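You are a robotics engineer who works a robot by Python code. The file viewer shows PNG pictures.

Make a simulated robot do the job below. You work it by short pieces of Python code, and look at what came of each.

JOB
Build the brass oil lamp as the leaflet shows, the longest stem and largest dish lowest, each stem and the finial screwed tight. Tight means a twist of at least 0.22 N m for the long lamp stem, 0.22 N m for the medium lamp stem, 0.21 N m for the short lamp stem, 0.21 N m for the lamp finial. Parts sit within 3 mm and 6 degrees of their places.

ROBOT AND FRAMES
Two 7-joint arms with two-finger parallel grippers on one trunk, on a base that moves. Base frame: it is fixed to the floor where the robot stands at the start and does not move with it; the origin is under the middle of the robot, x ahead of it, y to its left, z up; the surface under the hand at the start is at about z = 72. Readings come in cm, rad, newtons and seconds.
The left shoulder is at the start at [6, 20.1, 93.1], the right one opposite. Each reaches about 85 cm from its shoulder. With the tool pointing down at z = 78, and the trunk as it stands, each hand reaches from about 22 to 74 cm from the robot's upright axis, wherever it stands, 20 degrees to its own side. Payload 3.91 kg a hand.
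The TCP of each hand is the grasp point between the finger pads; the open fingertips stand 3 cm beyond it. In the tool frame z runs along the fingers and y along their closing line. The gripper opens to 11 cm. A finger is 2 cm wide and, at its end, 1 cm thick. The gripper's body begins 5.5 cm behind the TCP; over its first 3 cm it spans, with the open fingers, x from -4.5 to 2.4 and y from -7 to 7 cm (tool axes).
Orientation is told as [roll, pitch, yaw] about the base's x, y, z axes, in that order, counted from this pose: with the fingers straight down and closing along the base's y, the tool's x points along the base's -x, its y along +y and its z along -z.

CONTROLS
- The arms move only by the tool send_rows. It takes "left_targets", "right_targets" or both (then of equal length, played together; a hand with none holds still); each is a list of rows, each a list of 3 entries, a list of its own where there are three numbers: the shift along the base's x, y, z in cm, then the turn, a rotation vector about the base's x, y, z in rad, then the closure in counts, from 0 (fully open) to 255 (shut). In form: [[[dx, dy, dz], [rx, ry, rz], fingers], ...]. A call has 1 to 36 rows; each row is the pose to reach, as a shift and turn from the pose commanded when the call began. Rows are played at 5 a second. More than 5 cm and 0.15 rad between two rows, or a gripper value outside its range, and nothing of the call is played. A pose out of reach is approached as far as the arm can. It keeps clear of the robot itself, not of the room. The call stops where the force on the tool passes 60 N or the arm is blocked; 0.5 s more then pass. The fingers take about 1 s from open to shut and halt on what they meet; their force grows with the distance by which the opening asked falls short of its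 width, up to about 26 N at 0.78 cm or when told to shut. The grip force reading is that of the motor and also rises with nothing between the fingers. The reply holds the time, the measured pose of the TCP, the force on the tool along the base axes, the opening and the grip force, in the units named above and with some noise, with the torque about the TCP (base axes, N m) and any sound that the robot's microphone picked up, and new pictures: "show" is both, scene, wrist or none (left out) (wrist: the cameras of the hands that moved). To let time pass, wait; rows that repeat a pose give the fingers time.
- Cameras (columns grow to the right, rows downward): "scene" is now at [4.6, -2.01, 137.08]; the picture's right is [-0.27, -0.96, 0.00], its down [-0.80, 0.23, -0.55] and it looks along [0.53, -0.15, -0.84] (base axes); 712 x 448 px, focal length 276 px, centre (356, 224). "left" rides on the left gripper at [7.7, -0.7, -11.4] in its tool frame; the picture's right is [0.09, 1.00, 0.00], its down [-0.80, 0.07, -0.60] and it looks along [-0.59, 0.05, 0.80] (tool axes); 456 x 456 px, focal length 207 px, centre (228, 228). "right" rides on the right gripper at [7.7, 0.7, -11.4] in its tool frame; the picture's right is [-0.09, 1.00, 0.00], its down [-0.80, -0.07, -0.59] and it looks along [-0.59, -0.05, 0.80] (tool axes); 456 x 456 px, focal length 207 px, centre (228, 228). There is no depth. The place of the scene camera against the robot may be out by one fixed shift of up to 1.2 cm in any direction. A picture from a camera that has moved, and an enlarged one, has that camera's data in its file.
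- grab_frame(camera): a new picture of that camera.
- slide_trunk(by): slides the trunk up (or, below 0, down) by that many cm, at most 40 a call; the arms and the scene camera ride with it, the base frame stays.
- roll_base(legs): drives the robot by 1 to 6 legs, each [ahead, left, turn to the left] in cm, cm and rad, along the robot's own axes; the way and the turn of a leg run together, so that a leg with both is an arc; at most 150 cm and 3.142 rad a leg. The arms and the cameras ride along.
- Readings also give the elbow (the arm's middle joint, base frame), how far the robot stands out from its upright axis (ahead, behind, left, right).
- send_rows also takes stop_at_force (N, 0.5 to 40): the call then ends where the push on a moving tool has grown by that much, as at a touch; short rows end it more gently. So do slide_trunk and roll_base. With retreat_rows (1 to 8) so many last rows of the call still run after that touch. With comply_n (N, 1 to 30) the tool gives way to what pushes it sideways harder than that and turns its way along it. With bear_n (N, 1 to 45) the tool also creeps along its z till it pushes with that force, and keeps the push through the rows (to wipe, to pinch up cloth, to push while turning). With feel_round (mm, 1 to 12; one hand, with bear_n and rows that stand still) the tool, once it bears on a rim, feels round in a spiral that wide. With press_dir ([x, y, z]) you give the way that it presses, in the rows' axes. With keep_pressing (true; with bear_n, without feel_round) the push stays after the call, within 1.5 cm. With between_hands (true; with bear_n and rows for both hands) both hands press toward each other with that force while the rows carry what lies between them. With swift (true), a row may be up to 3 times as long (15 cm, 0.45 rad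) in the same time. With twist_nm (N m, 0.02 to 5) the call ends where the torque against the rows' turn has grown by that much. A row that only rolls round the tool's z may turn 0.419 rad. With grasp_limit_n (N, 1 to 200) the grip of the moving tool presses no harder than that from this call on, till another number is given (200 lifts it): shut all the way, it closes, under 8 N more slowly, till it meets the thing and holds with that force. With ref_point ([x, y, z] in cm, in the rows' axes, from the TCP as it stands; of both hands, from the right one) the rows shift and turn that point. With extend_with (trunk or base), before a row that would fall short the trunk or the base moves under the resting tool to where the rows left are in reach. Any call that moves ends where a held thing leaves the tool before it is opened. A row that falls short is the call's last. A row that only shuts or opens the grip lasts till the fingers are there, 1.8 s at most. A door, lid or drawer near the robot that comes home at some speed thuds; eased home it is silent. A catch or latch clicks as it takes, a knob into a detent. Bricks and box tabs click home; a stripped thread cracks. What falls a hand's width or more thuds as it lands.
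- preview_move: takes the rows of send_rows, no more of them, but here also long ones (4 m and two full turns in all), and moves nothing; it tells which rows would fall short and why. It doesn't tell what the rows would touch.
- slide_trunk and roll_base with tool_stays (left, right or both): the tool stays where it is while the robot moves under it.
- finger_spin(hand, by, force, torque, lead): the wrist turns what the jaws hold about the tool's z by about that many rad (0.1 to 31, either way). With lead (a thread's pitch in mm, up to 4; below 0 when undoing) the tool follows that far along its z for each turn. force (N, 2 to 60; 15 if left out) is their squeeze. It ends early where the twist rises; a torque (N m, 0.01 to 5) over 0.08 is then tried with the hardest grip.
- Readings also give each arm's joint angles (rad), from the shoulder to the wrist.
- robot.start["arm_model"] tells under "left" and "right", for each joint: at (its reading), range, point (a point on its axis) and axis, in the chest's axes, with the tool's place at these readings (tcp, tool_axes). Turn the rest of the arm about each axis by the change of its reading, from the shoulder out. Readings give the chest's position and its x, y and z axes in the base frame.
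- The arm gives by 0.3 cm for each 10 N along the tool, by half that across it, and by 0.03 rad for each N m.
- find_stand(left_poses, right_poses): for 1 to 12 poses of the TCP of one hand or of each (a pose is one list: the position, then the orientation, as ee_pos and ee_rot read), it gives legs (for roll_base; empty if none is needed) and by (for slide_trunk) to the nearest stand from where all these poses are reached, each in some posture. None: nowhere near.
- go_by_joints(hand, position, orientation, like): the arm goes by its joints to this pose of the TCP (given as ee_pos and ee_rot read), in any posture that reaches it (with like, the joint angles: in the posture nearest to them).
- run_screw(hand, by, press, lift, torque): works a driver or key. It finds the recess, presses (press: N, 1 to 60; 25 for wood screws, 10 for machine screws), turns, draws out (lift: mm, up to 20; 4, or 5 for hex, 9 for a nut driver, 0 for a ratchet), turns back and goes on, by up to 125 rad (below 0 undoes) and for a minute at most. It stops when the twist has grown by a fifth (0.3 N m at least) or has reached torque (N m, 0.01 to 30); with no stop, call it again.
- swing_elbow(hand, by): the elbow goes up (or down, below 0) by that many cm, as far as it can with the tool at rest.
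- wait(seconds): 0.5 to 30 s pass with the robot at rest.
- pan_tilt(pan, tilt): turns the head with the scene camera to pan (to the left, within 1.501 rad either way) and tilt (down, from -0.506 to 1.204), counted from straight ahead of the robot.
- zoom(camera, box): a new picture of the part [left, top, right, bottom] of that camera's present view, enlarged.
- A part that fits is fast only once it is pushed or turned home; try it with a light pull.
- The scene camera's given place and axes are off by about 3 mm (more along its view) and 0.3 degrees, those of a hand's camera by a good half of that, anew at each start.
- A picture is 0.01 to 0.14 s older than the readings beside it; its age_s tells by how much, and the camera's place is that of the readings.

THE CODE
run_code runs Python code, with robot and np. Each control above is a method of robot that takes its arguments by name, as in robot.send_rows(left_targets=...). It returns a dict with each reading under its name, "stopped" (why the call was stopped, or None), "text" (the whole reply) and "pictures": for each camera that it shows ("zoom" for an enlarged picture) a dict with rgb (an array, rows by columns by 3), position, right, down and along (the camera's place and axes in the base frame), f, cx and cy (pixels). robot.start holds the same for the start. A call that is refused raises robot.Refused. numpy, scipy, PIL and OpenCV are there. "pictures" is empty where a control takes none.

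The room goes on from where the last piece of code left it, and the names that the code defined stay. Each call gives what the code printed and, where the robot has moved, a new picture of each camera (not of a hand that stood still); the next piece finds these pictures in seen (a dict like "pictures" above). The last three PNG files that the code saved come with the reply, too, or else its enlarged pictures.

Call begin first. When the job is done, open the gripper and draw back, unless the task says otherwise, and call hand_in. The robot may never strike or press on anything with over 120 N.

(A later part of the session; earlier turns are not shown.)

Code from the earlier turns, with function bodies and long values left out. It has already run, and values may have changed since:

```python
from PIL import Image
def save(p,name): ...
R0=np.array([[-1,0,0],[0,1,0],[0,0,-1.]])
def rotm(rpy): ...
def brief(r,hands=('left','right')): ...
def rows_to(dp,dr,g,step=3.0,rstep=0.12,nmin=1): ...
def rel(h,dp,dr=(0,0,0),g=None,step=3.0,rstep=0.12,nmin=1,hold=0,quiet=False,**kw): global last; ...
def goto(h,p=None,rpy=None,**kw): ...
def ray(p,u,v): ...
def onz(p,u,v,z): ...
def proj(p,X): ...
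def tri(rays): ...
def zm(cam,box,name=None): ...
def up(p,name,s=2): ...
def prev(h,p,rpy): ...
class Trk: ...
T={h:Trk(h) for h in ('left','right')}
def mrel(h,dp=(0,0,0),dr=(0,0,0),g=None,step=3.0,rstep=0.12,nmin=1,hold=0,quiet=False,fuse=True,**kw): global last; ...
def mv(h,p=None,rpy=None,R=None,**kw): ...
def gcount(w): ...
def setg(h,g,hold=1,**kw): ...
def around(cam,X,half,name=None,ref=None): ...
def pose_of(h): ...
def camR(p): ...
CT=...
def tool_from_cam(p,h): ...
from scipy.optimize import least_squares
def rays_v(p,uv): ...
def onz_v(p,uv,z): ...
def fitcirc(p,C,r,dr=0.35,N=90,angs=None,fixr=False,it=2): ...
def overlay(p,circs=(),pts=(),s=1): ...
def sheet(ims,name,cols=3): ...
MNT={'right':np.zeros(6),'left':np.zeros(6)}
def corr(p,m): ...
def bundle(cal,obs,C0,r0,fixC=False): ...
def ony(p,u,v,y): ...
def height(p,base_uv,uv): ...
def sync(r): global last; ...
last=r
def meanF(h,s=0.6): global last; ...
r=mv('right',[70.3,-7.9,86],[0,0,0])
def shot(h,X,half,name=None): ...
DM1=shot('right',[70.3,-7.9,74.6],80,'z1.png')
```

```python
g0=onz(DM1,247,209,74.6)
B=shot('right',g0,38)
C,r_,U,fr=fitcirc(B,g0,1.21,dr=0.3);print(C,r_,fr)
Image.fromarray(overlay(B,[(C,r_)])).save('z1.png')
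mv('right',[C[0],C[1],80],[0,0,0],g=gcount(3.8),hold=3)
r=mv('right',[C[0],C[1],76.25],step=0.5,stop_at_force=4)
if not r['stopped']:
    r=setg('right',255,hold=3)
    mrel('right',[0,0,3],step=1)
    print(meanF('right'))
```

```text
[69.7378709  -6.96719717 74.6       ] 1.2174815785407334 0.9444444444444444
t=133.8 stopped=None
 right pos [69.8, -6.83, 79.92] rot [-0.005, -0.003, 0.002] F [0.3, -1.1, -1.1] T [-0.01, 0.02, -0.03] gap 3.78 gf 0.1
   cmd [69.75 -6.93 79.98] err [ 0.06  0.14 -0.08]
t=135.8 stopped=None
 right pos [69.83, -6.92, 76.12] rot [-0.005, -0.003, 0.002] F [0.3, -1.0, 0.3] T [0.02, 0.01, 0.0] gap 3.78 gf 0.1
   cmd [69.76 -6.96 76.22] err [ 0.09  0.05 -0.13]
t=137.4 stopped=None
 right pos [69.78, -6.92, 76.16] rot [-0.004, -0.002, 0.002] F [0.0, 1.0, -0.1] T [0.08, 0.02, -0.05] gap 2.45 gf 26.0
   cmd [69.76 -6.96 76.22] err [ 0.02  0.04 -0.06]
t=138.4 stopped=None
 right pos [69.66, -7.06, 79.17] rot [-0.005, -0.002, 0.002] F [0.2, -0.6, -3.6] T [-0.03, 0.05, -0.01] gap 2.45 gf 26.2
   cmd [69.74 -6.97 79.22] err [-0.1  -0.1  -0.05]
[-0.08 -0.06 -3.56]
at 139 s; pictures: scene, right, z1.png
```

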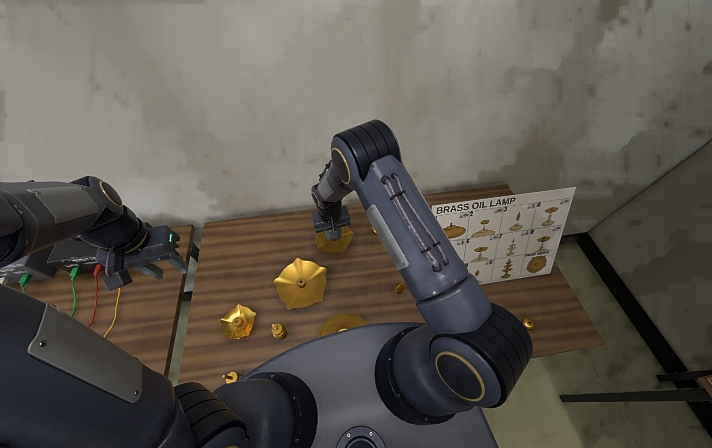

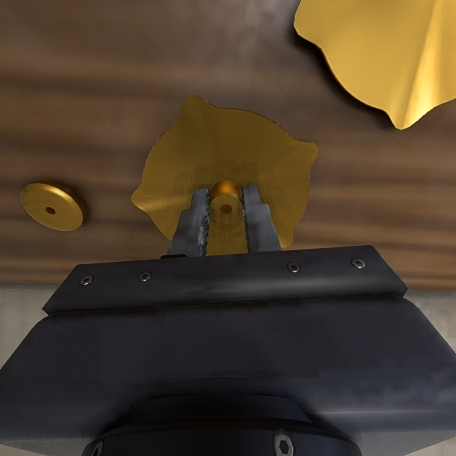

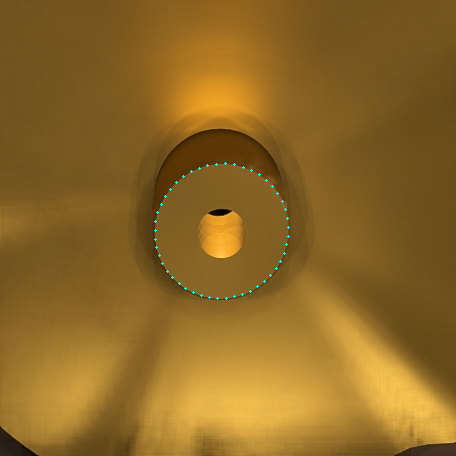

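```python
def setdown(h,zgrasp,open_w,lift=10):
    mv(h,[None,None,zgrasp+0.9],step=1.5,quiet=True)
    r=mrel(h,[0,0,-1.5],step=0.15,stop_at_force=3,quiet=True)
    print('touch',r['stopped'] is not None,r[h+'_ee_pos'])
    for i in range(3):
        F=meanF(h); print('F',F)
        if F[2]>-0.8: break
        mrel(h,[0,0,-0.1],quiet=True,fuse=False)
    setg(h,gcount(open_w),hold=2,quiet=True)
    mrel(h,[0,0,lift],step=1.5)
mv('right',[59,-13.5,80],[0,0,0],step=2)
setdown('right',76.2,3.8,lift=12)
r=mv('right',[72,-22,92],[0,0,-0.8],g=0);print(r['right_elbow'],r['right_joint angles'])
```

```text
t=140.8 stopped=None
 right pos [59.08, -13.46, 79.93] rot [-0.005, -0.002, 0.002] F [-0.4, -1.0, -4.0] T [-0.02, 0.01, 0.01] gap 2.45 gf 26.1
   cmd [ 59.  -13.5  80. ] err [ 0.08  0.04 -0.07]
touch True [59.02, -13.49, 76.3]
F [-0.94  0.42 -2.08]
F [ 0.1   0.78 -1.28]
F [1.57 1.54 1.71]
t=149.9 stopped=None
 right pos [58.95, -13.83, 87.95] rot [0.003, -0.001, 0.003] F [0.3, -0.7, 0.4] T [-0.02, 0.01, 0.03] gap 3.84 gf 0.0
   cmd [ 58.98 -13.66  88.02] err [-0.07 -0.34 -0.15]
t=152.0 stopped=None
 right pos [71.86, -21.82, 92.04] rot [0.001, 0.001, -0.804] F [-0.6, -0.6, 0.3] T [-0.03, -0.03, 0.02] gap 10.95 gf 0.1
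   cmd [ 71.95 -21.94  92.01] err [-0.14  0.18  0.04]
[49.62, -18.66, 134.9] [-0.307, 0.979, -0.571, 1.447, 0.161, 0.791, 0.658]
at 152 s; pictures: scene, right
```

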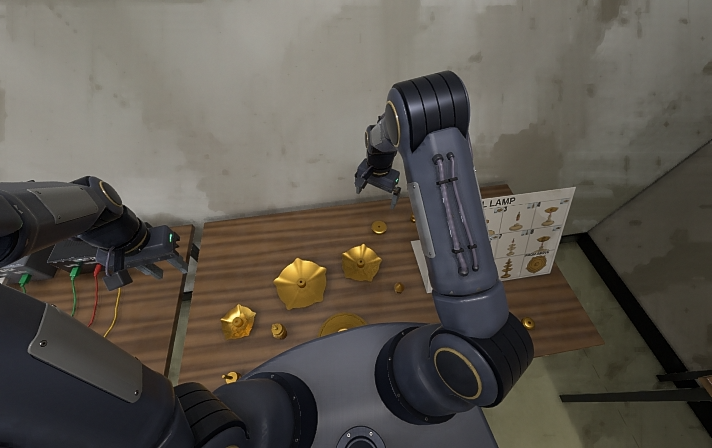

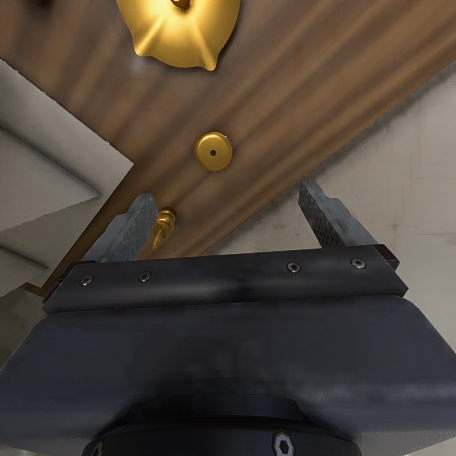

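```python
LT0=np.array([58.9,-33.6,99.3]);LT1=np.array([54.6,-76.5,98.2])
def clear_leaf(r,h='right',dz=0):
    Rt=rotm(r[h+'_ee_rot'])@R0; w=np.array(r[h+'_ee_pos'])-20.5*Rt[:,2]; e=np.array(r[h+'_elbow'])
    A=np.linspace(e,w,40); Bq=np.linspace(LT0,LT1,80)
    return np.linalg.norm(A[:,None]-Bq[None],axis=2).min().round(1)
Wc=corr(seen['right'],MNT['right'])
print('wall foot',onz(Wc,190,257,72).round(1),onz(Wc,455,64,72).round(1),'leaf foot',onz(Wc,135,163,72.2).round(1))
r=mv('right',[71.8,-39,92],[0,0,-0.8],step=1,stop_at_force=5);print(r['right_elbow'],clear_leaf(r))
r=mv('right',[71.8,-39,87],[0,0,-0.8],step=1,stop_at_force=5);print(r['right_elbow'],clear_leaf(r))
C1=shot('right',[72,-39.3,77],38,'z1.png')
```

```text
wall foot [ 80.2 -45.1  72. ] [87.5  1.9 72. ] leaf foot [ 62.7 -33.3  72.2]
t=159.9 stopped=None
 right pos [71.96, -38.97, 92.09] rot [0.001, -0.001, -0.804] F [-0.1, -0.1, -0.6] T [-0.03, 0.01, -0.03] gap 10.95 gf 0.0
   cmd [ 71.84 -38.99  92.02] err [0.16 0.03 0.09]
[49.98, -28.45, 132.67] 19.0
t=162.4 stopped=None
 right pos [71.86, -38.95, 87.1] rot [0.002, 0.001, -0.802] F [-0.4, 0.1, -0.6] T [-0.03, -0.01, 0.02] gap 10.95 gf 0.1
   cmd [ 71.81 -38.99  87.02] err [0.06 0.05 0.1 ]
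[51.64, -29.01, 129.55] 15.5
at 162 s; pictures: scene, right, z1.png
```

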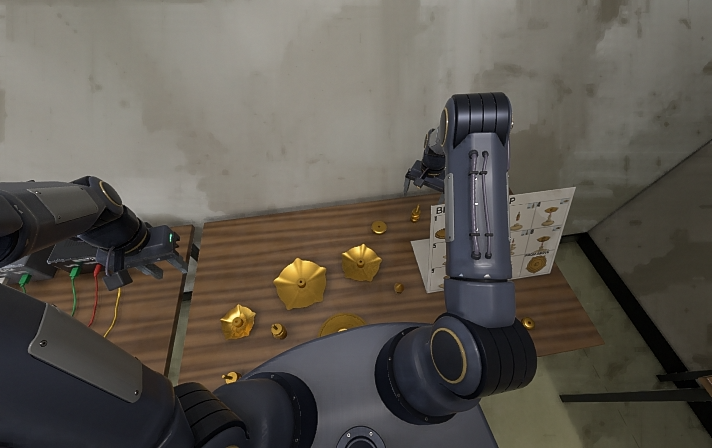

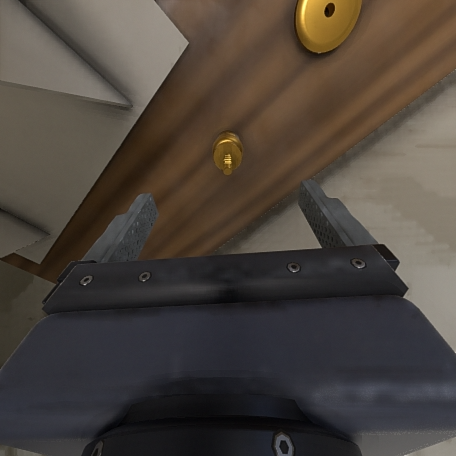

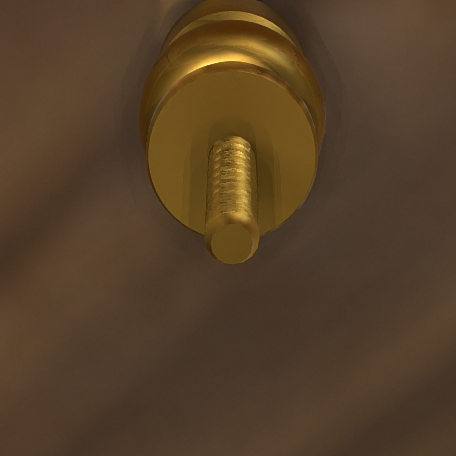

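```python
g0=onz(C1,233,156,77.1);print(g0)
C1=shot('right',g0,38)
r=mv('right',[71.8,-32,87],[0,0,-1.2],step=1.5,stop_at_force=5,quiet=True)
C2=shot('right',g0+[0,0,0.3],40)
sheet([C1['rgb'],C2['rgb']],'z1.png')
```

```text
[ 71.34864285 -38.11038587  77.1       ]
at 166 s; pictures: scene, right, z1.png
```

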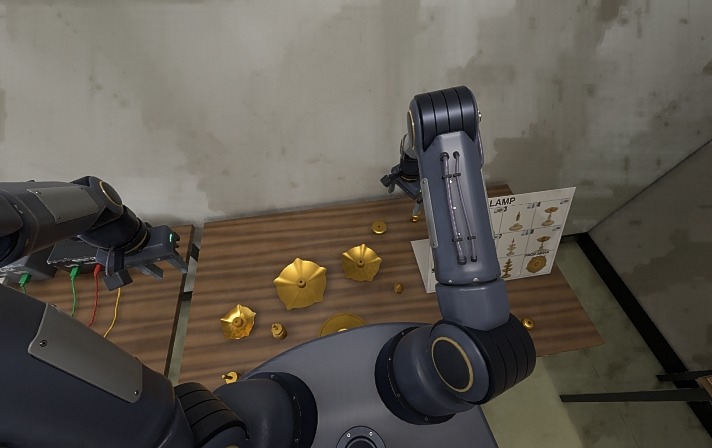

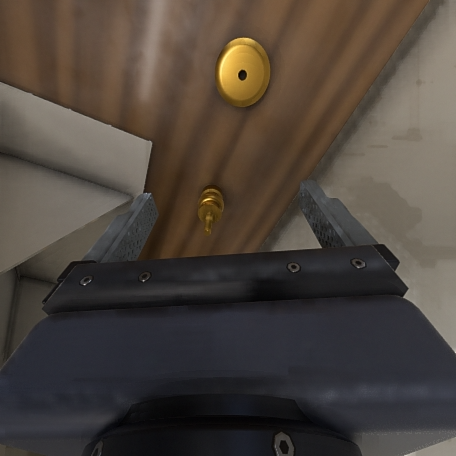

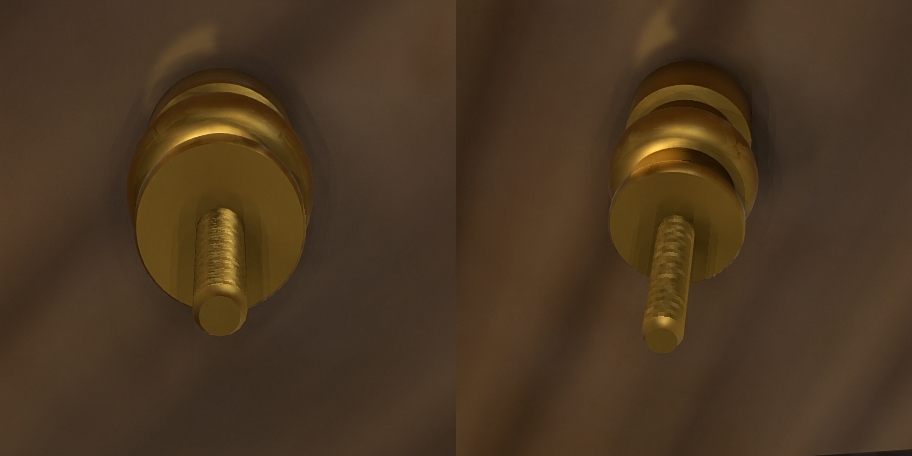

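```python
def tri_circ(ps,C0,r0,dr=0.3,show='z1.png'):
    obs=[];ims=[]
    for p,c in zip(ps,C0 if np.ndim(C0)==2 else [C0]*len(ps)):
        C,r,U,fr=fitcirc(p,c,r0,dr=dr);obs.append(U);ims.append(overlay(p,[(C,r)]));print('  view',C.round(2),round(r,3),round(fr,2))
    def f(x): return np.concatenate([np.linalg.norm(onz_v(p,U,x[2])[:,:2]-x[:2],axis=1)-x[3] for p,U in zip(ps,obs)])
    s=least_squares(f,[*C,r]); 
    if show: sheet(ims,show)
    return s.x[:3],s.x[3],np.std(s.fun)
print(tri([ray(C1,220,315),ray(C2,661-456,339)]))
print(tri_circ([C1,C2],g0,1.5))
SP=shot('right',[70.8,-23.7,73],42,'z2.png')
C,r_,U,fr=fitcirc(SP,onz(corr(seen['right'],MNT['right']),242.5,74,73.1),2.6,dr=0.4);print(C,r_,fr)
Image.fromarray(overlay(SP,[(C,r_)])).save('z2.png')
```

```text
(array([ 71.29122813, -38.05744827,  81.22554943]), [0.002066732743219485, 0.002066732743219057])
  view [ 71.32 -38.09  77.1 ] 1.486 0.49
  view [ 71.32 -38.21  77.1 ] 1.468 0.44
(array([ 71.28130842, -38.01959587,  77.37991861]), np.float64(1.45961931392624), np.float64(0.017558410500415324))
[ 71.0322576  -24.03896253  73.1       ] 2.737475682064257 1.0
at 166 s; pictures: z1.png, z2.png
```

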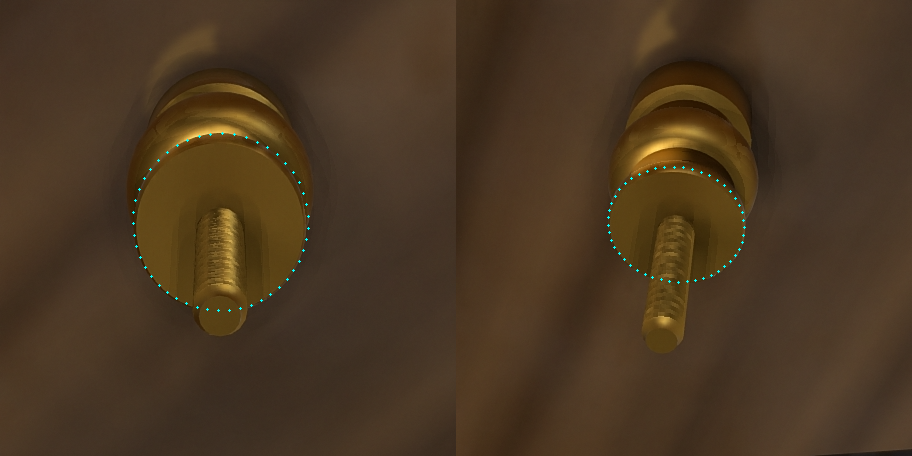

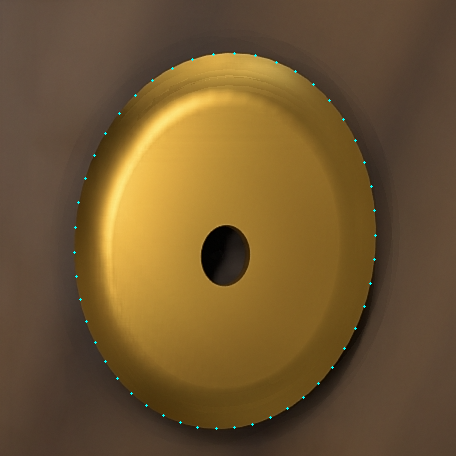

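```python
r=mv('right',[71.3,-38.05,87],[0,0,-0.9],g=gcount(5.5),step=1.5,stop_at_force=5,quiet=True)
r=mv('right',[71.3,-38.05,81],step=0.5,stop_at_force=3);print(r['right_elbow'],clear_leaf(r))
if not r['stopped']:
    r=mv('right',[71.3,-38.05,77.4],step=0.5,stop_at_force=3);print(r['right_elbow'],clear_leaf(r))
if not r['stopped']:
    r=setg('right',255,hold=3)
    mrel('right',[0,0,4],step=1);print(meanF('right'))
    zm('right',[178,150,278,250],'z1.png')
```

```text
t=171.4 stopped=None
 right pos [71.21, -38.03, 81.0] rot [-0.004, 0.001, -0.902] F [-0.1, -0.8, -0.6] T [-0.02, -0.02, -0.02] gap 5.47 gf 0.0
   cmd [ 71.29 -38.05  81.  ] err [-0.09  0.02  0.  ]
[53.23, -28.91, 125.72] 11.4
t=173.4 stopped=None
 right pos [71.3, -38.05, 77.34] rot [-0.004, 0.001, -0.902] F [0.7, -0.9, -0.4] T [0.03, -0.01, 0.01] gap 5.47 gf 0.0
   cmd [ 71.3  -38.05  77.39] err [ 0.    0.   -0.06]
[54.24, -29.18, 122.5] 9.6
t=175.0 stopped=None
 right pos [71.29, -38.09, 77.39] rot [-0.004, 0.001, -0.902] F [1.5, -0.7, -0.4] T [-0.02, -0.02, -0.01] gap 3.3 gf 26.0
   cmd [ 71.3  -38.05  77.39] err [-0.01 -0.04 -0.  ]
t=176.3 stopped=None
 right pos [71.41, -38.1, 81.39] rot [-0.007, 0.002, -0.899] F [-0.1, -0.3, -2.7] T [-0.03, -0.02, 0.0] gap 3.3 gf 26.5
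   cmd [ 71.31 -38.06  81.39] err [ 0.11 -0.05 -0.  ]
[-0.07 -0.01 -2.71]
at 177 s; pictures: scene, right, z1.png
```

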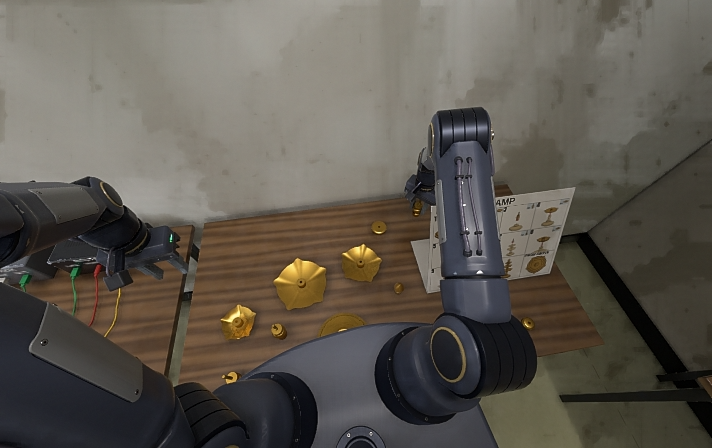

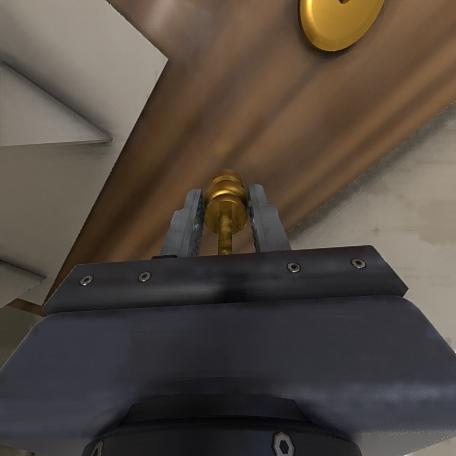

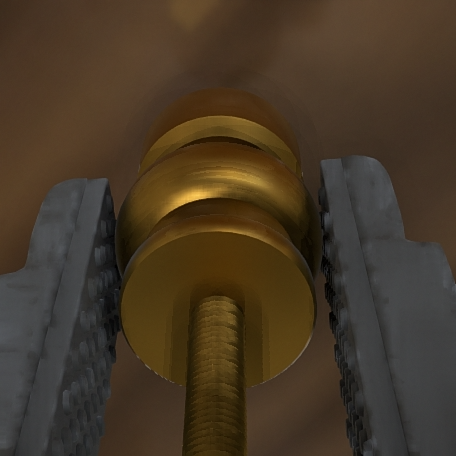

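```python
mv('right',[71.3,-36,87],step=1.5,quiet=True)
mv('right',[69,-20,87],step=2,quiet=True,stop_at_force=6)
r=mv('right',[48,-14.5,86],[0,0,-1.2],step=2,stop_at_force=6);print(r['right_elbow'],r['right_joint angles'])
if not r['stopped']: setdown('right',77.4,5.5,lift=10)
```

```text
t=194.7 stopped=None
 right pos [48.18, -14.61, 85.97] rot [-0.004, -0.002, -1.201] F [-0.1, -0.3, -3.2] T [0.01, -0.02, -0.01] gap 3.3 gf 26.0
   cmd [ 48.02 -14.51  86.  ] err [ 0.18 -0.11 -0.03]
[46.24, -13.88, 137.64] [-0.539, 0.935, -0.463, 2.299, 0.459, 0.054, 0.974]
touch True [47.86, -14.53, 77.34]
F [ 0.21 -0.52 -1.67]
F [ 0.45 -1.56  1.86]
t=203.7 stopped=None
 right pos [48.04, -14.62, 87.31] rot [-0.005, 0.0, -1.199] F [0.0, -0.5, 0.3] T [0.02, 0.01, 0.04] gap 5.49 gf 0.0
   cmd [ 47.95 -14.58  87.28] err [ 0.18 -0.09  0.07]
at 204 s; pictures: scene, right
```

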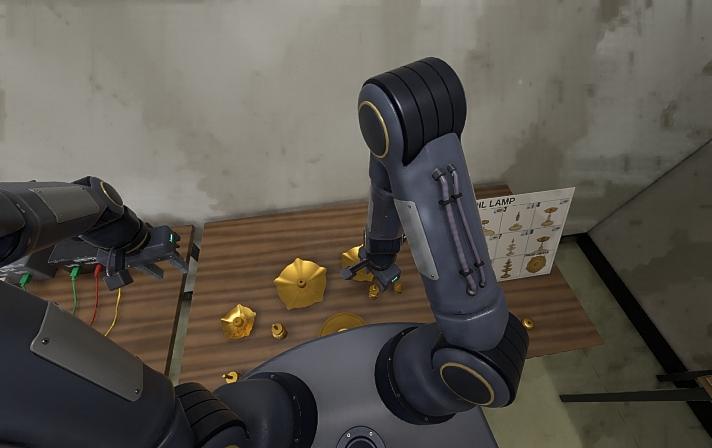

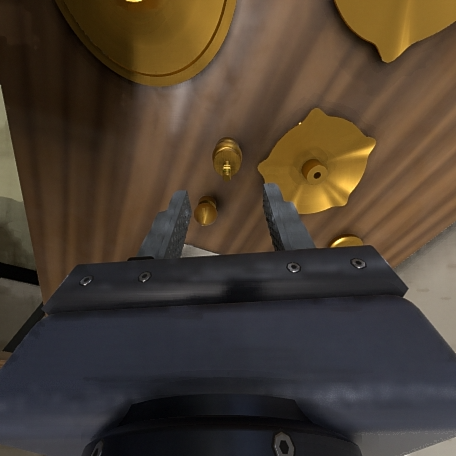

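```python
mv('right',[60,-18,90],[0,0,-1.2],quiet=True)
mv('right',[71,-24,82],[0,0,-1.57],g=gcount(7.5),step=2,stop_at_force=6)
P1=shot('right',[71,-24,73],45)
mv('right',[71,-24,82],[0,0,0],stop_at_force=6)
P2=shot('right',[71,-24,73],45)
mv('right',[66,-23,82],[0,-0.3,0],stop_at_force=6)
P3=shot('right',[71,-24,73],45)
print(tri_circ([P1,P2],[71,-24,73.1],2.72))
save(P3,'z2.png')
```

```text
t=211.6 stopped=None
 right pos [71.14, -23.91, 81.93] rot [0.003, -0.003, -1.573] F [0.7, 0.9, -0.1] T [0.02, 0.04, 0.01] gap 7.5 gf 0.1
   cmd [ 71.04 -23.98  81.98] err [ 0.14  0.09 -0.07]
t=214.9 stopped=None
 right pos [70.93, -24.09, 82.08] rot [0.003, 0.003, -0.001] F [-0.2, -0.7, -0.1] T [-0.02, -0.01, 0.01] gap 7.5 gf 0.1
   cmd [ 70.99 -24.02  82.02] err [-0.07 -0.09  0.08]
t=217.4 stopped=None
 right pos [65.94, -23.06, 82.0] rot [0.002, -0.301, -0.002] F [0.8, 0.1, 0.6] T [0.0, -0.02, -0.02] gap 7.5 gf 0.0
   cmd [ 65.99 -23.01  82.  ] err [-0.06 -0.06  0.  ]
  view [ 70.96 -24.24  73.1 ] 2.736 0.97
  view [ 70.92 -24.26  73.1 ] 2.713 0.99
(array([ 70.95461988, -24.26936473,  73.01611304]), np.float64(2.735435529976647), np.float64(0.014257667225047033))
at 217 s; pictures: scene, right, z1.png, z2.png
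```

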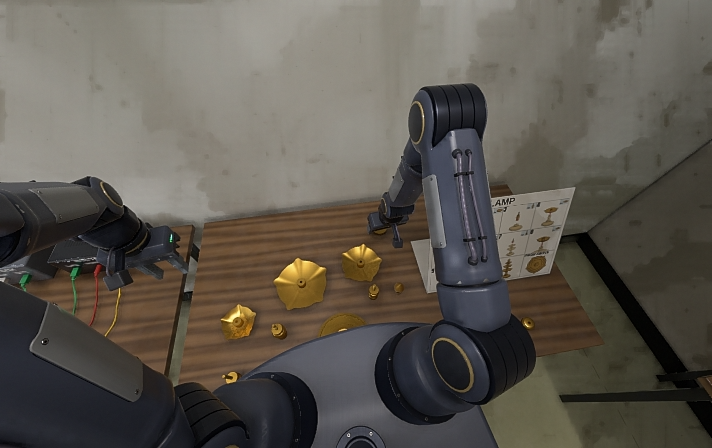

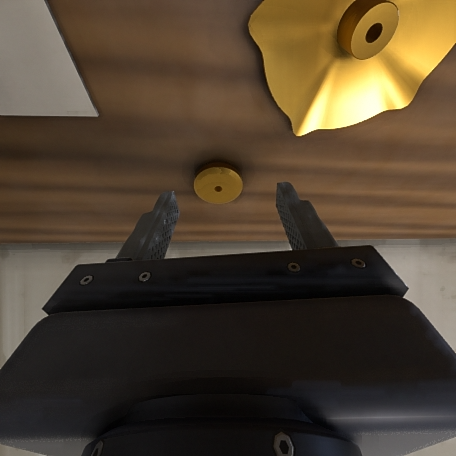

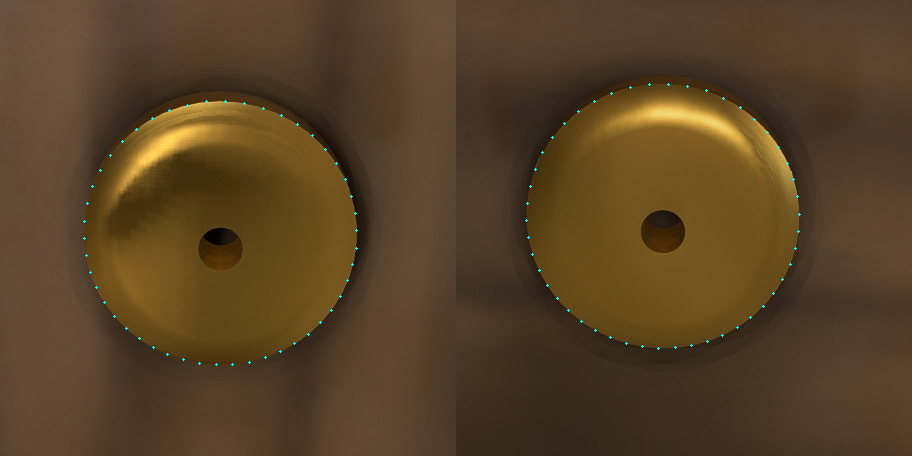

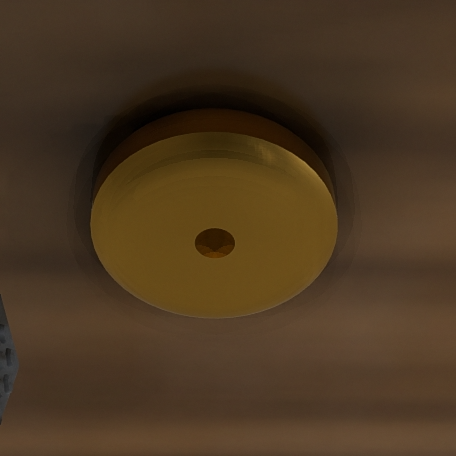

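```python
mv('right',[70.95,-24.26,79],[0,0,0],g=gcount(6.8),quiet=True)
r=mv('right',[70.95,-24.26,75.25],step=0.4,stop_at_force=3)
r=setg('right',255,hold=3)
def camtool(p,h):
    # picture re-expressed in an upright hand frame: origin TCP, axes as the base's when the hand is at rpy 0
    q=dict(p); q['position']=R0@CT[h][0]; q['right'],q['down'],q['along']=(R0@CT[h][1]).T
    return corr(q,MNT[h])
def hshot(h,Xh,half,name=None):
    ref=camtool(dict(f=207.,cx=228.,cy=228.),h)
    return camtool(around(h,Xh,half,name,ref=ref),h)
mrel('right',[0,0,3],step=1);print(meanF('right'))
H1=hshot('right',[0,0,-2.2],55)
C,r_,U,fr=fitcirc(H1,[0,0,-2.25],2.73,dr=0.3);print(C,r_,fr)
Image.fromarray(overlay(H1,[(C,r_)],[[0,0,-1.9]],s=2)).save('z1.png')
```

```text
t=221.0 stopped=None
 right pos [71.02, -24.1, 75.21] rot [0.0, 0.004, -0.001] F [0.1, 0.2, -0.7] T [-0.01, -0.01, -0.03] gap 6.81 gf 0.0
   cmd [ 70.96 -24.24  75.24] err [ 0.07  0.16 -0.04]
t=222.3 stopped=None
 right pos [70.87, -24.13, 75.15] rot [-0.001, 0.002, -0.004] F [-0.9, -0.1, 0.0] T [0.01, 0.03, -0.04] gap 5.38 gf 26.1
   cmd [ 70.96 -24.24  75.24] err [-0.09  0.11 -0.09]
t=223.4 stopped=None
 right pos [71.0, -24.25, 78.29] rot [-0.003, 0.002, -0.004] F [0.0, 0.2, -2.9] T [-0.01, 0.01, 0.01] gap 5.38 gf 26.2
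   cmd [ 70.96 -24.24  78.25] err [ 0.04 -0.01  0.05]
[ 0.57 -0.08 -2.23]
[ 0.20323921  0.01707187 -2.25      ] 2.766499476940203 0.8
at 224 s; pictures: scene, right, z1.png
```

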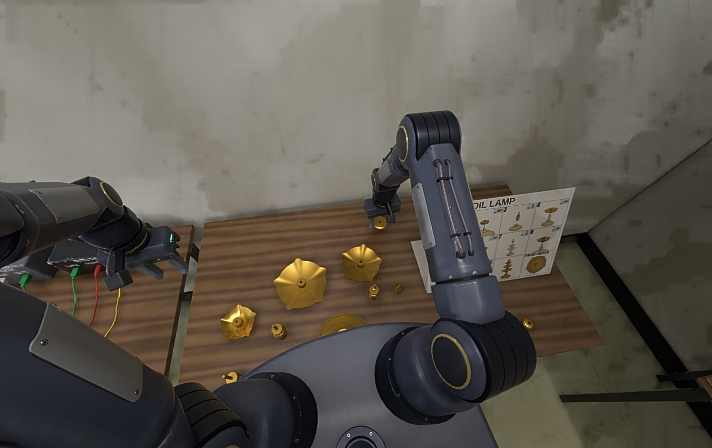

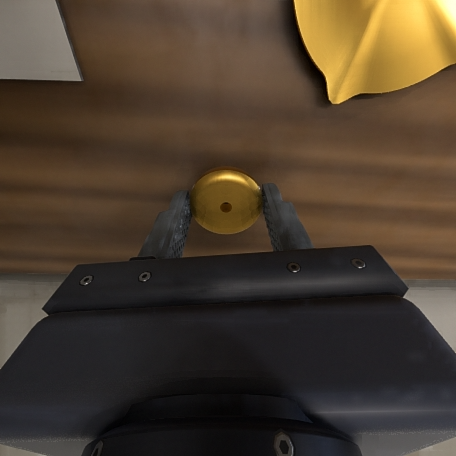

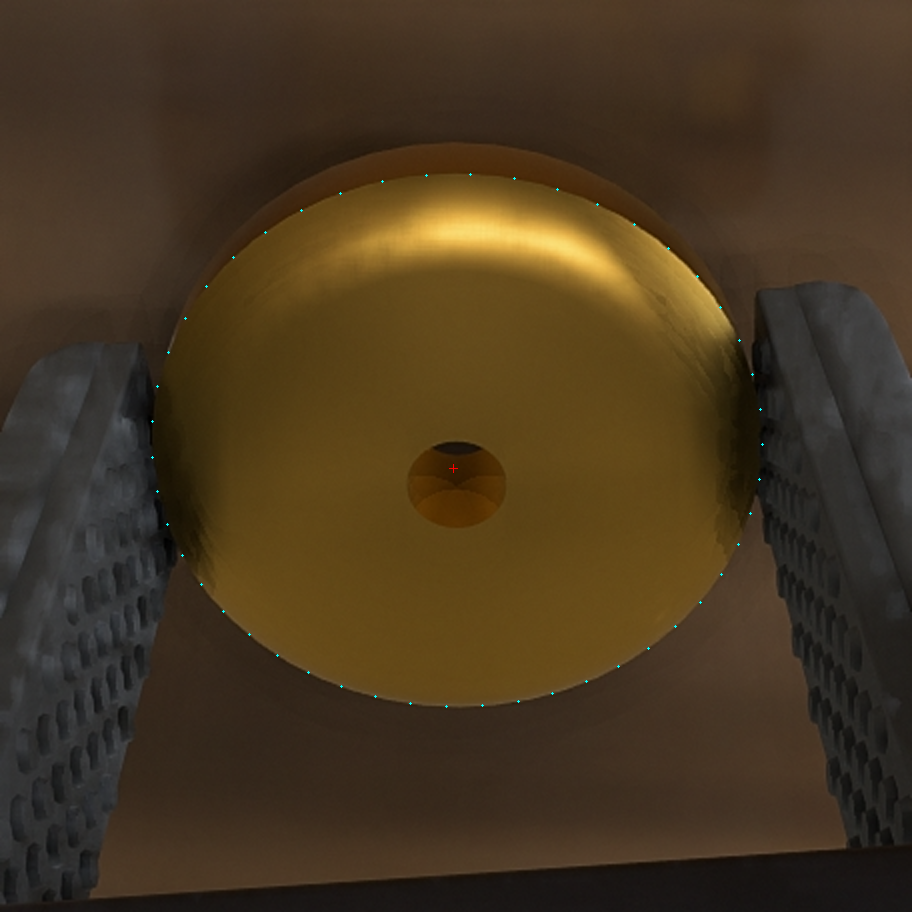

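```python
mv('right',[68,-18,95],step=2.5,quiet=True)
mv('right',[56,-10,118],step=3,quiet=True)
mv('left',[55,32,120],step=3,quiet=True)
r=robot.roll_base(legs=[[-17.5,0,0]],stop_at_force=8);sync(r);brief(r);print(r['robot x, y, heading'])
r=robot.slide_trunk(by=-19);sync(r);brief(r);print(r['chest position'])
r=robot.pan_tilt(pan=-0.07,tilt=0.99);last=r
```

```text
t=234.8 stopped=None
 left pos [37.39, 31.8, 119.98] rot [0.0, 0.002, 0.001] F [-0.2, -0.5, -0.7] T [-0.05, 0.01, 0.0] gap 3.95 gf 0.1
 right pos [38.68, -9.96, 118.02] rot [-0.003, 0.002, -0.004] F [0.7, -0.2, -2.6] T [-0.01, 0.05, 0.03] gap 5.38 gf 26.7
[-0.11, -0.14, -0.0]
t=237.7 stopped=None
 left pos [37.55, 31.71, 100.99] rot [-0.002, 0.002, 0.001] F [-0.2, 0.3, -0.3] T [0.01, 0.02, 0.01] gap 3.95 gf 0.2
 right pos [38.57, -10.01, 99.0] rot [-0.003, 0.0, -0.004] F [0.4, 0.3, -3.0] T [0.0, -0.03, -0.01] gap 5.38 gf 26.0
[-0.37, 0.06, 95.12]
at 239 s; pictures: scene, right, left
```

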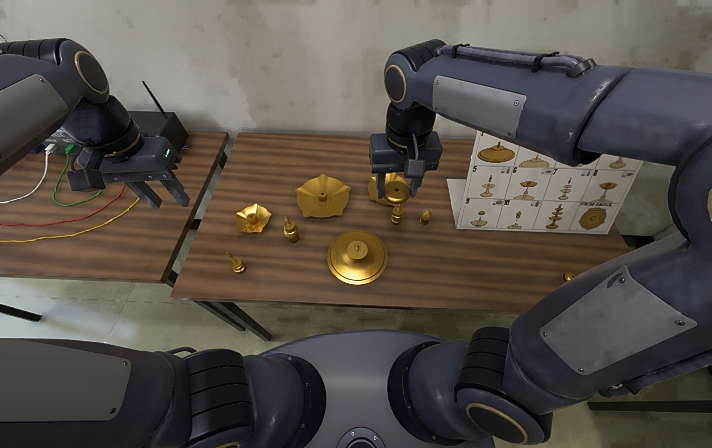

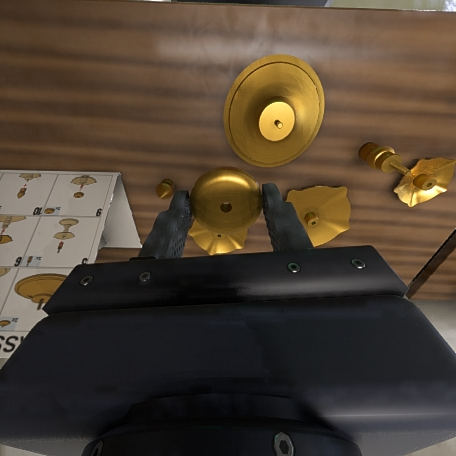

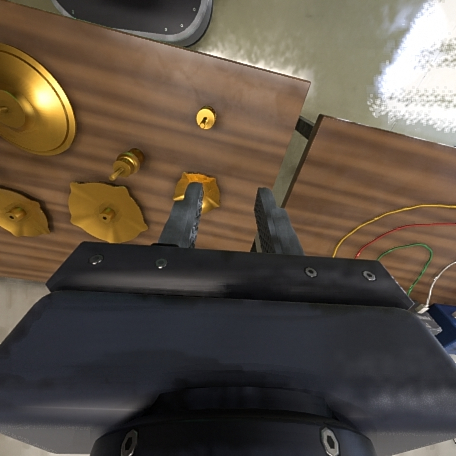

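```python
mv('right',[37.1,-2.48,92],[0,0,0]);last=robot.wait(seconds=0.5)
Ha=hshot('right',[0,0,76-92],40)
Ca,r_,U,fr=fitcirc(Ha,[0,0,76-92],2.63,dr=0.4);print(Ca,r_,fr)
mv('right',[37.1,-2.48,86.5],[0,0,0],step=1);last=robot.wait(seconds=0.5)
Hb=hshot('right',[0,0,76-86.5],48)
Cb,r2,U,fr=fitcirc(Hb,[0,0,76-86.5],2.63,dr=0.3,angs=np.linspace(1.7,4.6,70));print(Cb,r2,fr)
sheet([overlay(Ha,[(Ca,r_)],[[0,0,78.7-92]]),overlay(Hb,[(Cb,r2)])],'z1.png')
```

```text
t=240.1 stopped=None
 right pos [37.02, -2.34, 91.81] rot [-0.003, 0.0, -0.004] F [-0.6, 1.0, -2.0] T [-0.03, -0.03, -0.01] gap 5.38 gf 26.1
   cmd [37.06 -2.41 91.9 ] err [-0.08  0.14 -0.19]
[  0.20543433  -0.03822544 -16.        ] 2.634255823525883 0.8111111111111111
t=242.1 stopped=None
 right pos [37.08, -2.55, 86.45] rot [0.003, 0.005, 0.005] F [-0.1, -0.6, -2.8] T [0.0, -0.01, 0.02] gap 5.38 gf 25.7
   cmd [37.09 -2.5  86.48] err [-0.02 -0.07 -0.05]
[  0.21533744   0.11211143 -10.5       ] 2.6174781643167218 1.0
at 243 s; pictures: scene, right, z1.png
```

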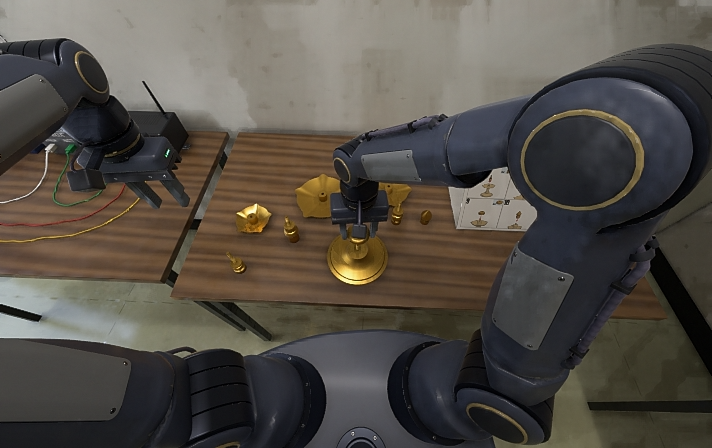

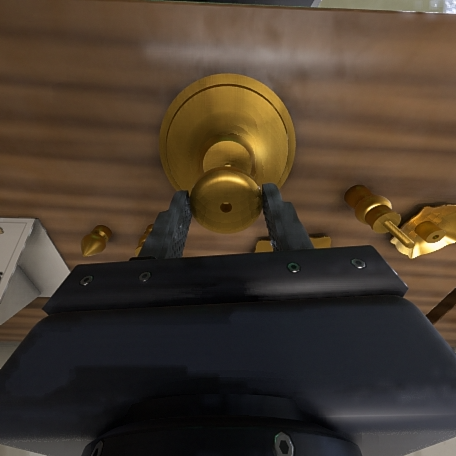

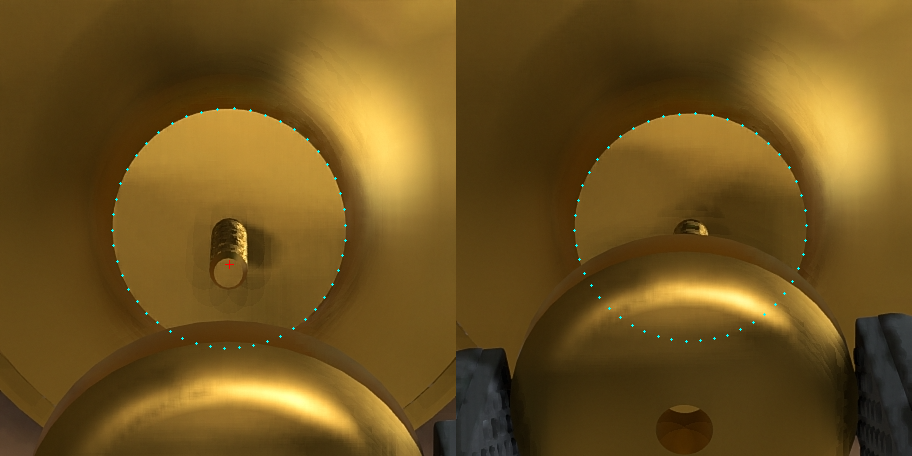

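```python
mrel('right',[0.08,0.10,-3.6],step=1,fuse=False);last=robot.wait(seconds=0.5)
z=T['right'].p[2]
Hb=hshot('right',[0,0,76-z],55)
Cb,r2,U,fr=fitcirc(Hb,[0.1,0,76-z],2.63,dr=0.2,angs=np.linspace(2.2,4.1,60));print(Cb,r2,fr)
sheet([overlay(Hb,[(Cb,r2)])],'z1.png')
r=mrel('right',[0,0,-2.4],step=0.12,stop_at_force=2.5,fuse=False)
print(meanF('right'))
```

```text
t=243.9 stopped=None
 right pos [37.06, -2.44, 83.03] rot [0.003, 0.005, 0.003] F [1.0, -0.3, -2.9] T [0.0, 0.01, 0.04] gap 5.38 gf 25.5
   cmd [37.17 -2.4  82.88] err [-0.11 -0.04  0.15]
[ 0.13363529  0.02038929 -6.88333333] 2.6066346502046254 1.0
t=248.1 stopped=stopped in row 16 (right hand): the force on the tool changed by as much as was asked; the commanded pose now lies on the row's line, as far along as the tool got
 right pos [37.17, -2.34, 81.22] rot [0.003, 0.005, 0.005] F [-0.4, -0.1, -2.5] T [0.0, 0.0, 0.01] gap 5.38 gf 26.0
   cmd [37.17 -2.34 81.22] err [-0.    0.06  0.74]
[-0.02 -0.1  -2.34]
at 249 s; pictures: scene, right, z1.png
```

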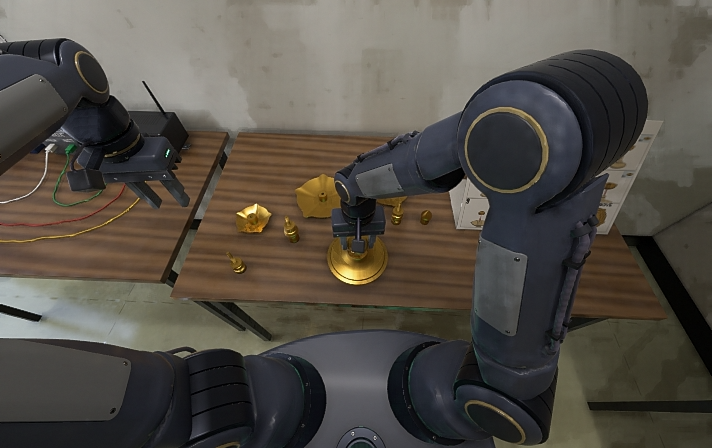

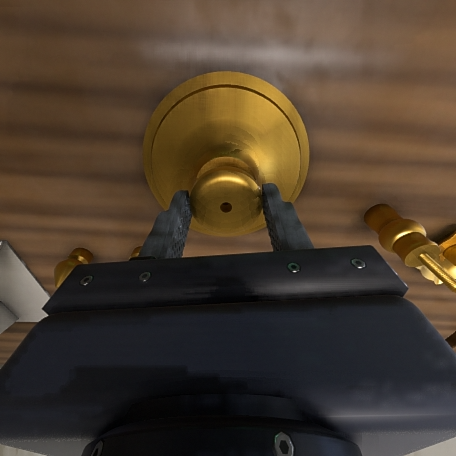

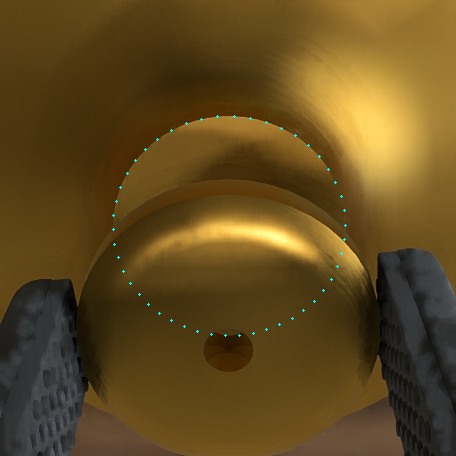

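```python
zm('right',[195,165,260,230],'z1.png')
def probe(h,dz,n,lim=5,show=True):
    for i in range(n):
        r=mrel(h,[0,0,dz],quiet=True,fuse=False); F=meanF(h,0.5)
        if show: print(T[h].p.round(2),last[h+'_ee_pos'],F,last[h+'_torque'])
        if F[2]>lim or np.hypot(*F[:2])>lim+2: break
probe('right',-0.15,6,lim=2)
zm('right',[195,165,260,230],'z2.png')
```

```text
[37.17 -2.34 81.07] [37.3, -2.35, 81.05] [-0.82 -0.77 -2.37] [-0.04, 0.03, 0.01]
[37.17 -2.34 80.92] [37.13, -2.36, 81.02] [-0.49 -1.6  -1.98] [-0.06, -0.01, -0.04]
[37.17 -2.34 80.77] [37.27, -2.41, 80.81] [-0.15 -1.63 -2.2 ] [-0.04, 0.03, 0.02]
[37.17 -2.34 80.62] [37.14, -2.45, 80.73] [-1.52 -0.2  -2.26] [-0.01, 0.0, -0.01]
[37.17 -2.34 80.47] [37.22, -2.5, 80.47] [-0.1  -0.04 -2.5 ] [-0.02, 0.02, -0.01]
[37.17 -2.34 80.32] [37.19, -2.44, 80.24] [-1.34  0.17 -2.21] [0.02, 0.05, 0.01]
at 255 s; pictures: scene, right, z1.png, z2.png
```

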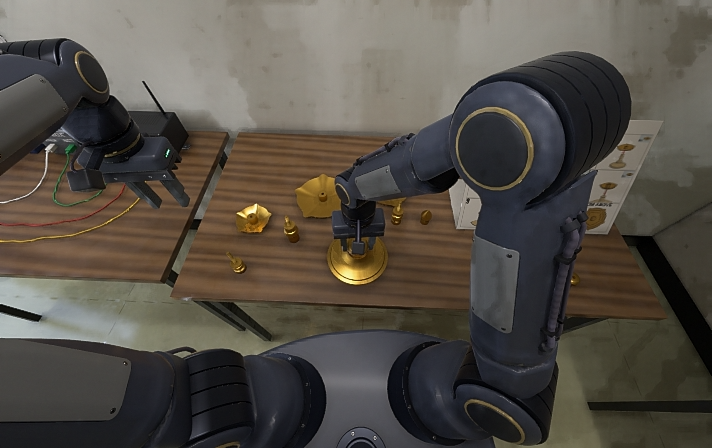

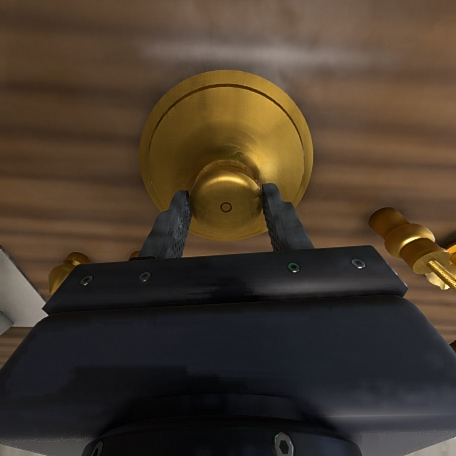

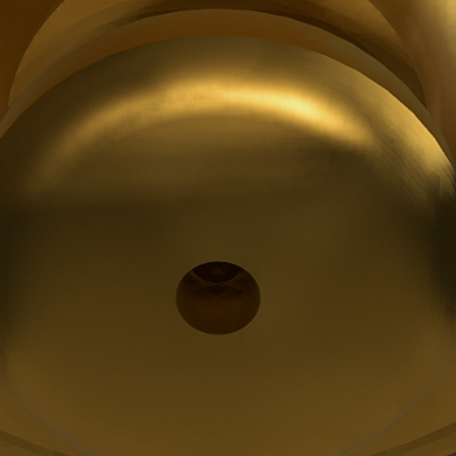

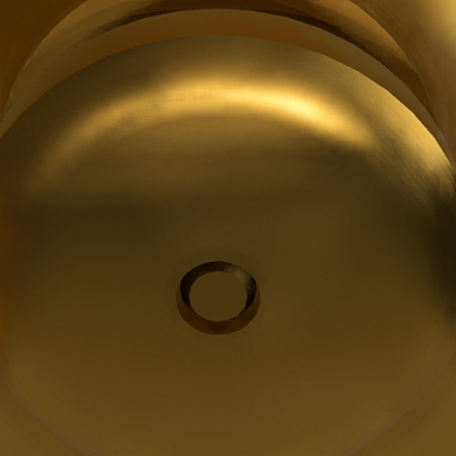

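```python
mrel('right',[-0.03,-0.02,-0.7],step=0.15,stop_at_force=6,fuse=False)
probe('right',-0.12,8,lim=0.5)
```

```text
t=256.0 stopped=None
 right pos [37.19, -2.49, 79.64] rot [0.003, 0.005, 0.005] F [0.3, -0.3, -2.5] T [-0.01, 0.0, -0.02] gap 5.38 gf 25.8
   cmd [37.14 -2.36 79.62] err [ 0.05 -0.13  0.02]
[37.14 -2.36 79.5 ] [37.36, -2.38, 79.67] [-1.1  -0.21 -3.07] [-0.01, -0.03, 0.0]
[37.14 -2.36 79.38] [37.16, -2.42, 79.3] [-0.31 -1.39 -2.24] [-0.05, 0.01, 0.0]
[37.14 -2.36 79.26] [37.24, -2.35, 79.38] [ 0.08 -0.09 -2.56] [0.0, -0.04, 0.0]
[37.14 -2.36 79.14] [37.2, -2.46, 79.07] [ 0.25  0.49 -0.08] [-0.04, -0.02, 0.01]
[37.14 -2.36 79.02] [37.25, -2.42, 79.07] [-1.12 -0.38  1.85] [0.03, 0.08, 0.0]
at 261 s; pictures: scene, right
```

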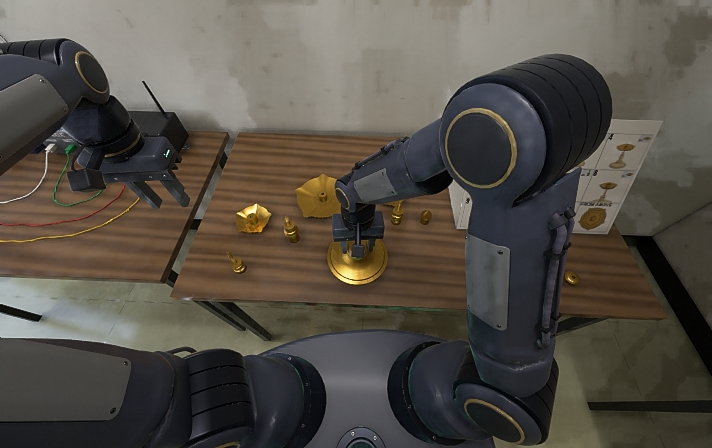

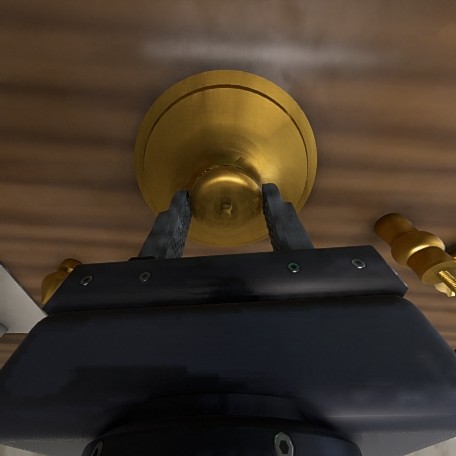

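```python
setg('right',gcount(7),hold=2,quiet=True)
mrel('right',[0,0,6],step=1);last=robot.wait(seconds=0.5)
z=T['right'].p[2]
Hb=hshot('right',[0,0,77-z],42)
Cb,r2,U,fr=fitcirc(Hb,[0.1,0,76.97-z],2.72,dr=0.2);print(Cb,r2,fr,T['right'].p)
mv('right',[40,4,92],quiet=True)
r=mv('right',[44.5,14.7,89],[0,0,0],g=gcount(6));print(r['right_elbow'],r['right_joint angles'])
A1=shot('right',[44.5,14.7,78.5],42)
mv('right',[44.5,14.7,89],[0,0,1.4],quiet=True)
A2=shot('right',[44.5,14.7,78.5],42)
sheet([overlay(Hb,[(Cb,r2)]),A1['rgb'],A2['rgb']],'z1.png')
```

```text
t=264.0 stopped=None
 right pos [37.07, -2.47, 84.99] rot [0.003, 0.005, 0.005] F [0.1, -1.0, 0.2] T [0.01, 0.01, -0.03] gap 6.94 gf 0.1
   cmd [37.11 -2.42 85.  ] err [-0.07 -0.11 -0.03]
[ 0.25867106  0.06602851 -8.035     ] 2.7321050587836857 0.8777777777777778 [37.105 -2.415 85.005]
t=267.6 stopped=None
 right pos [44.65, 14.73, 89.16] rot [0.002, 0.001, 0.003] F [-0.5, -0.6, 0.1] T [0.02, -0.02, 0.02] gap 5.94 gf 0.1
   cmd [44.54 14.71 89.04] err [0.15 0.03 0.16]
[22.66, -5.64, 120.15] [-0.915, 0.993, -0.276, 1.173, -0.028, 1.229, 0.74]
at 270 s; pictures: scene, right, z1.png
```

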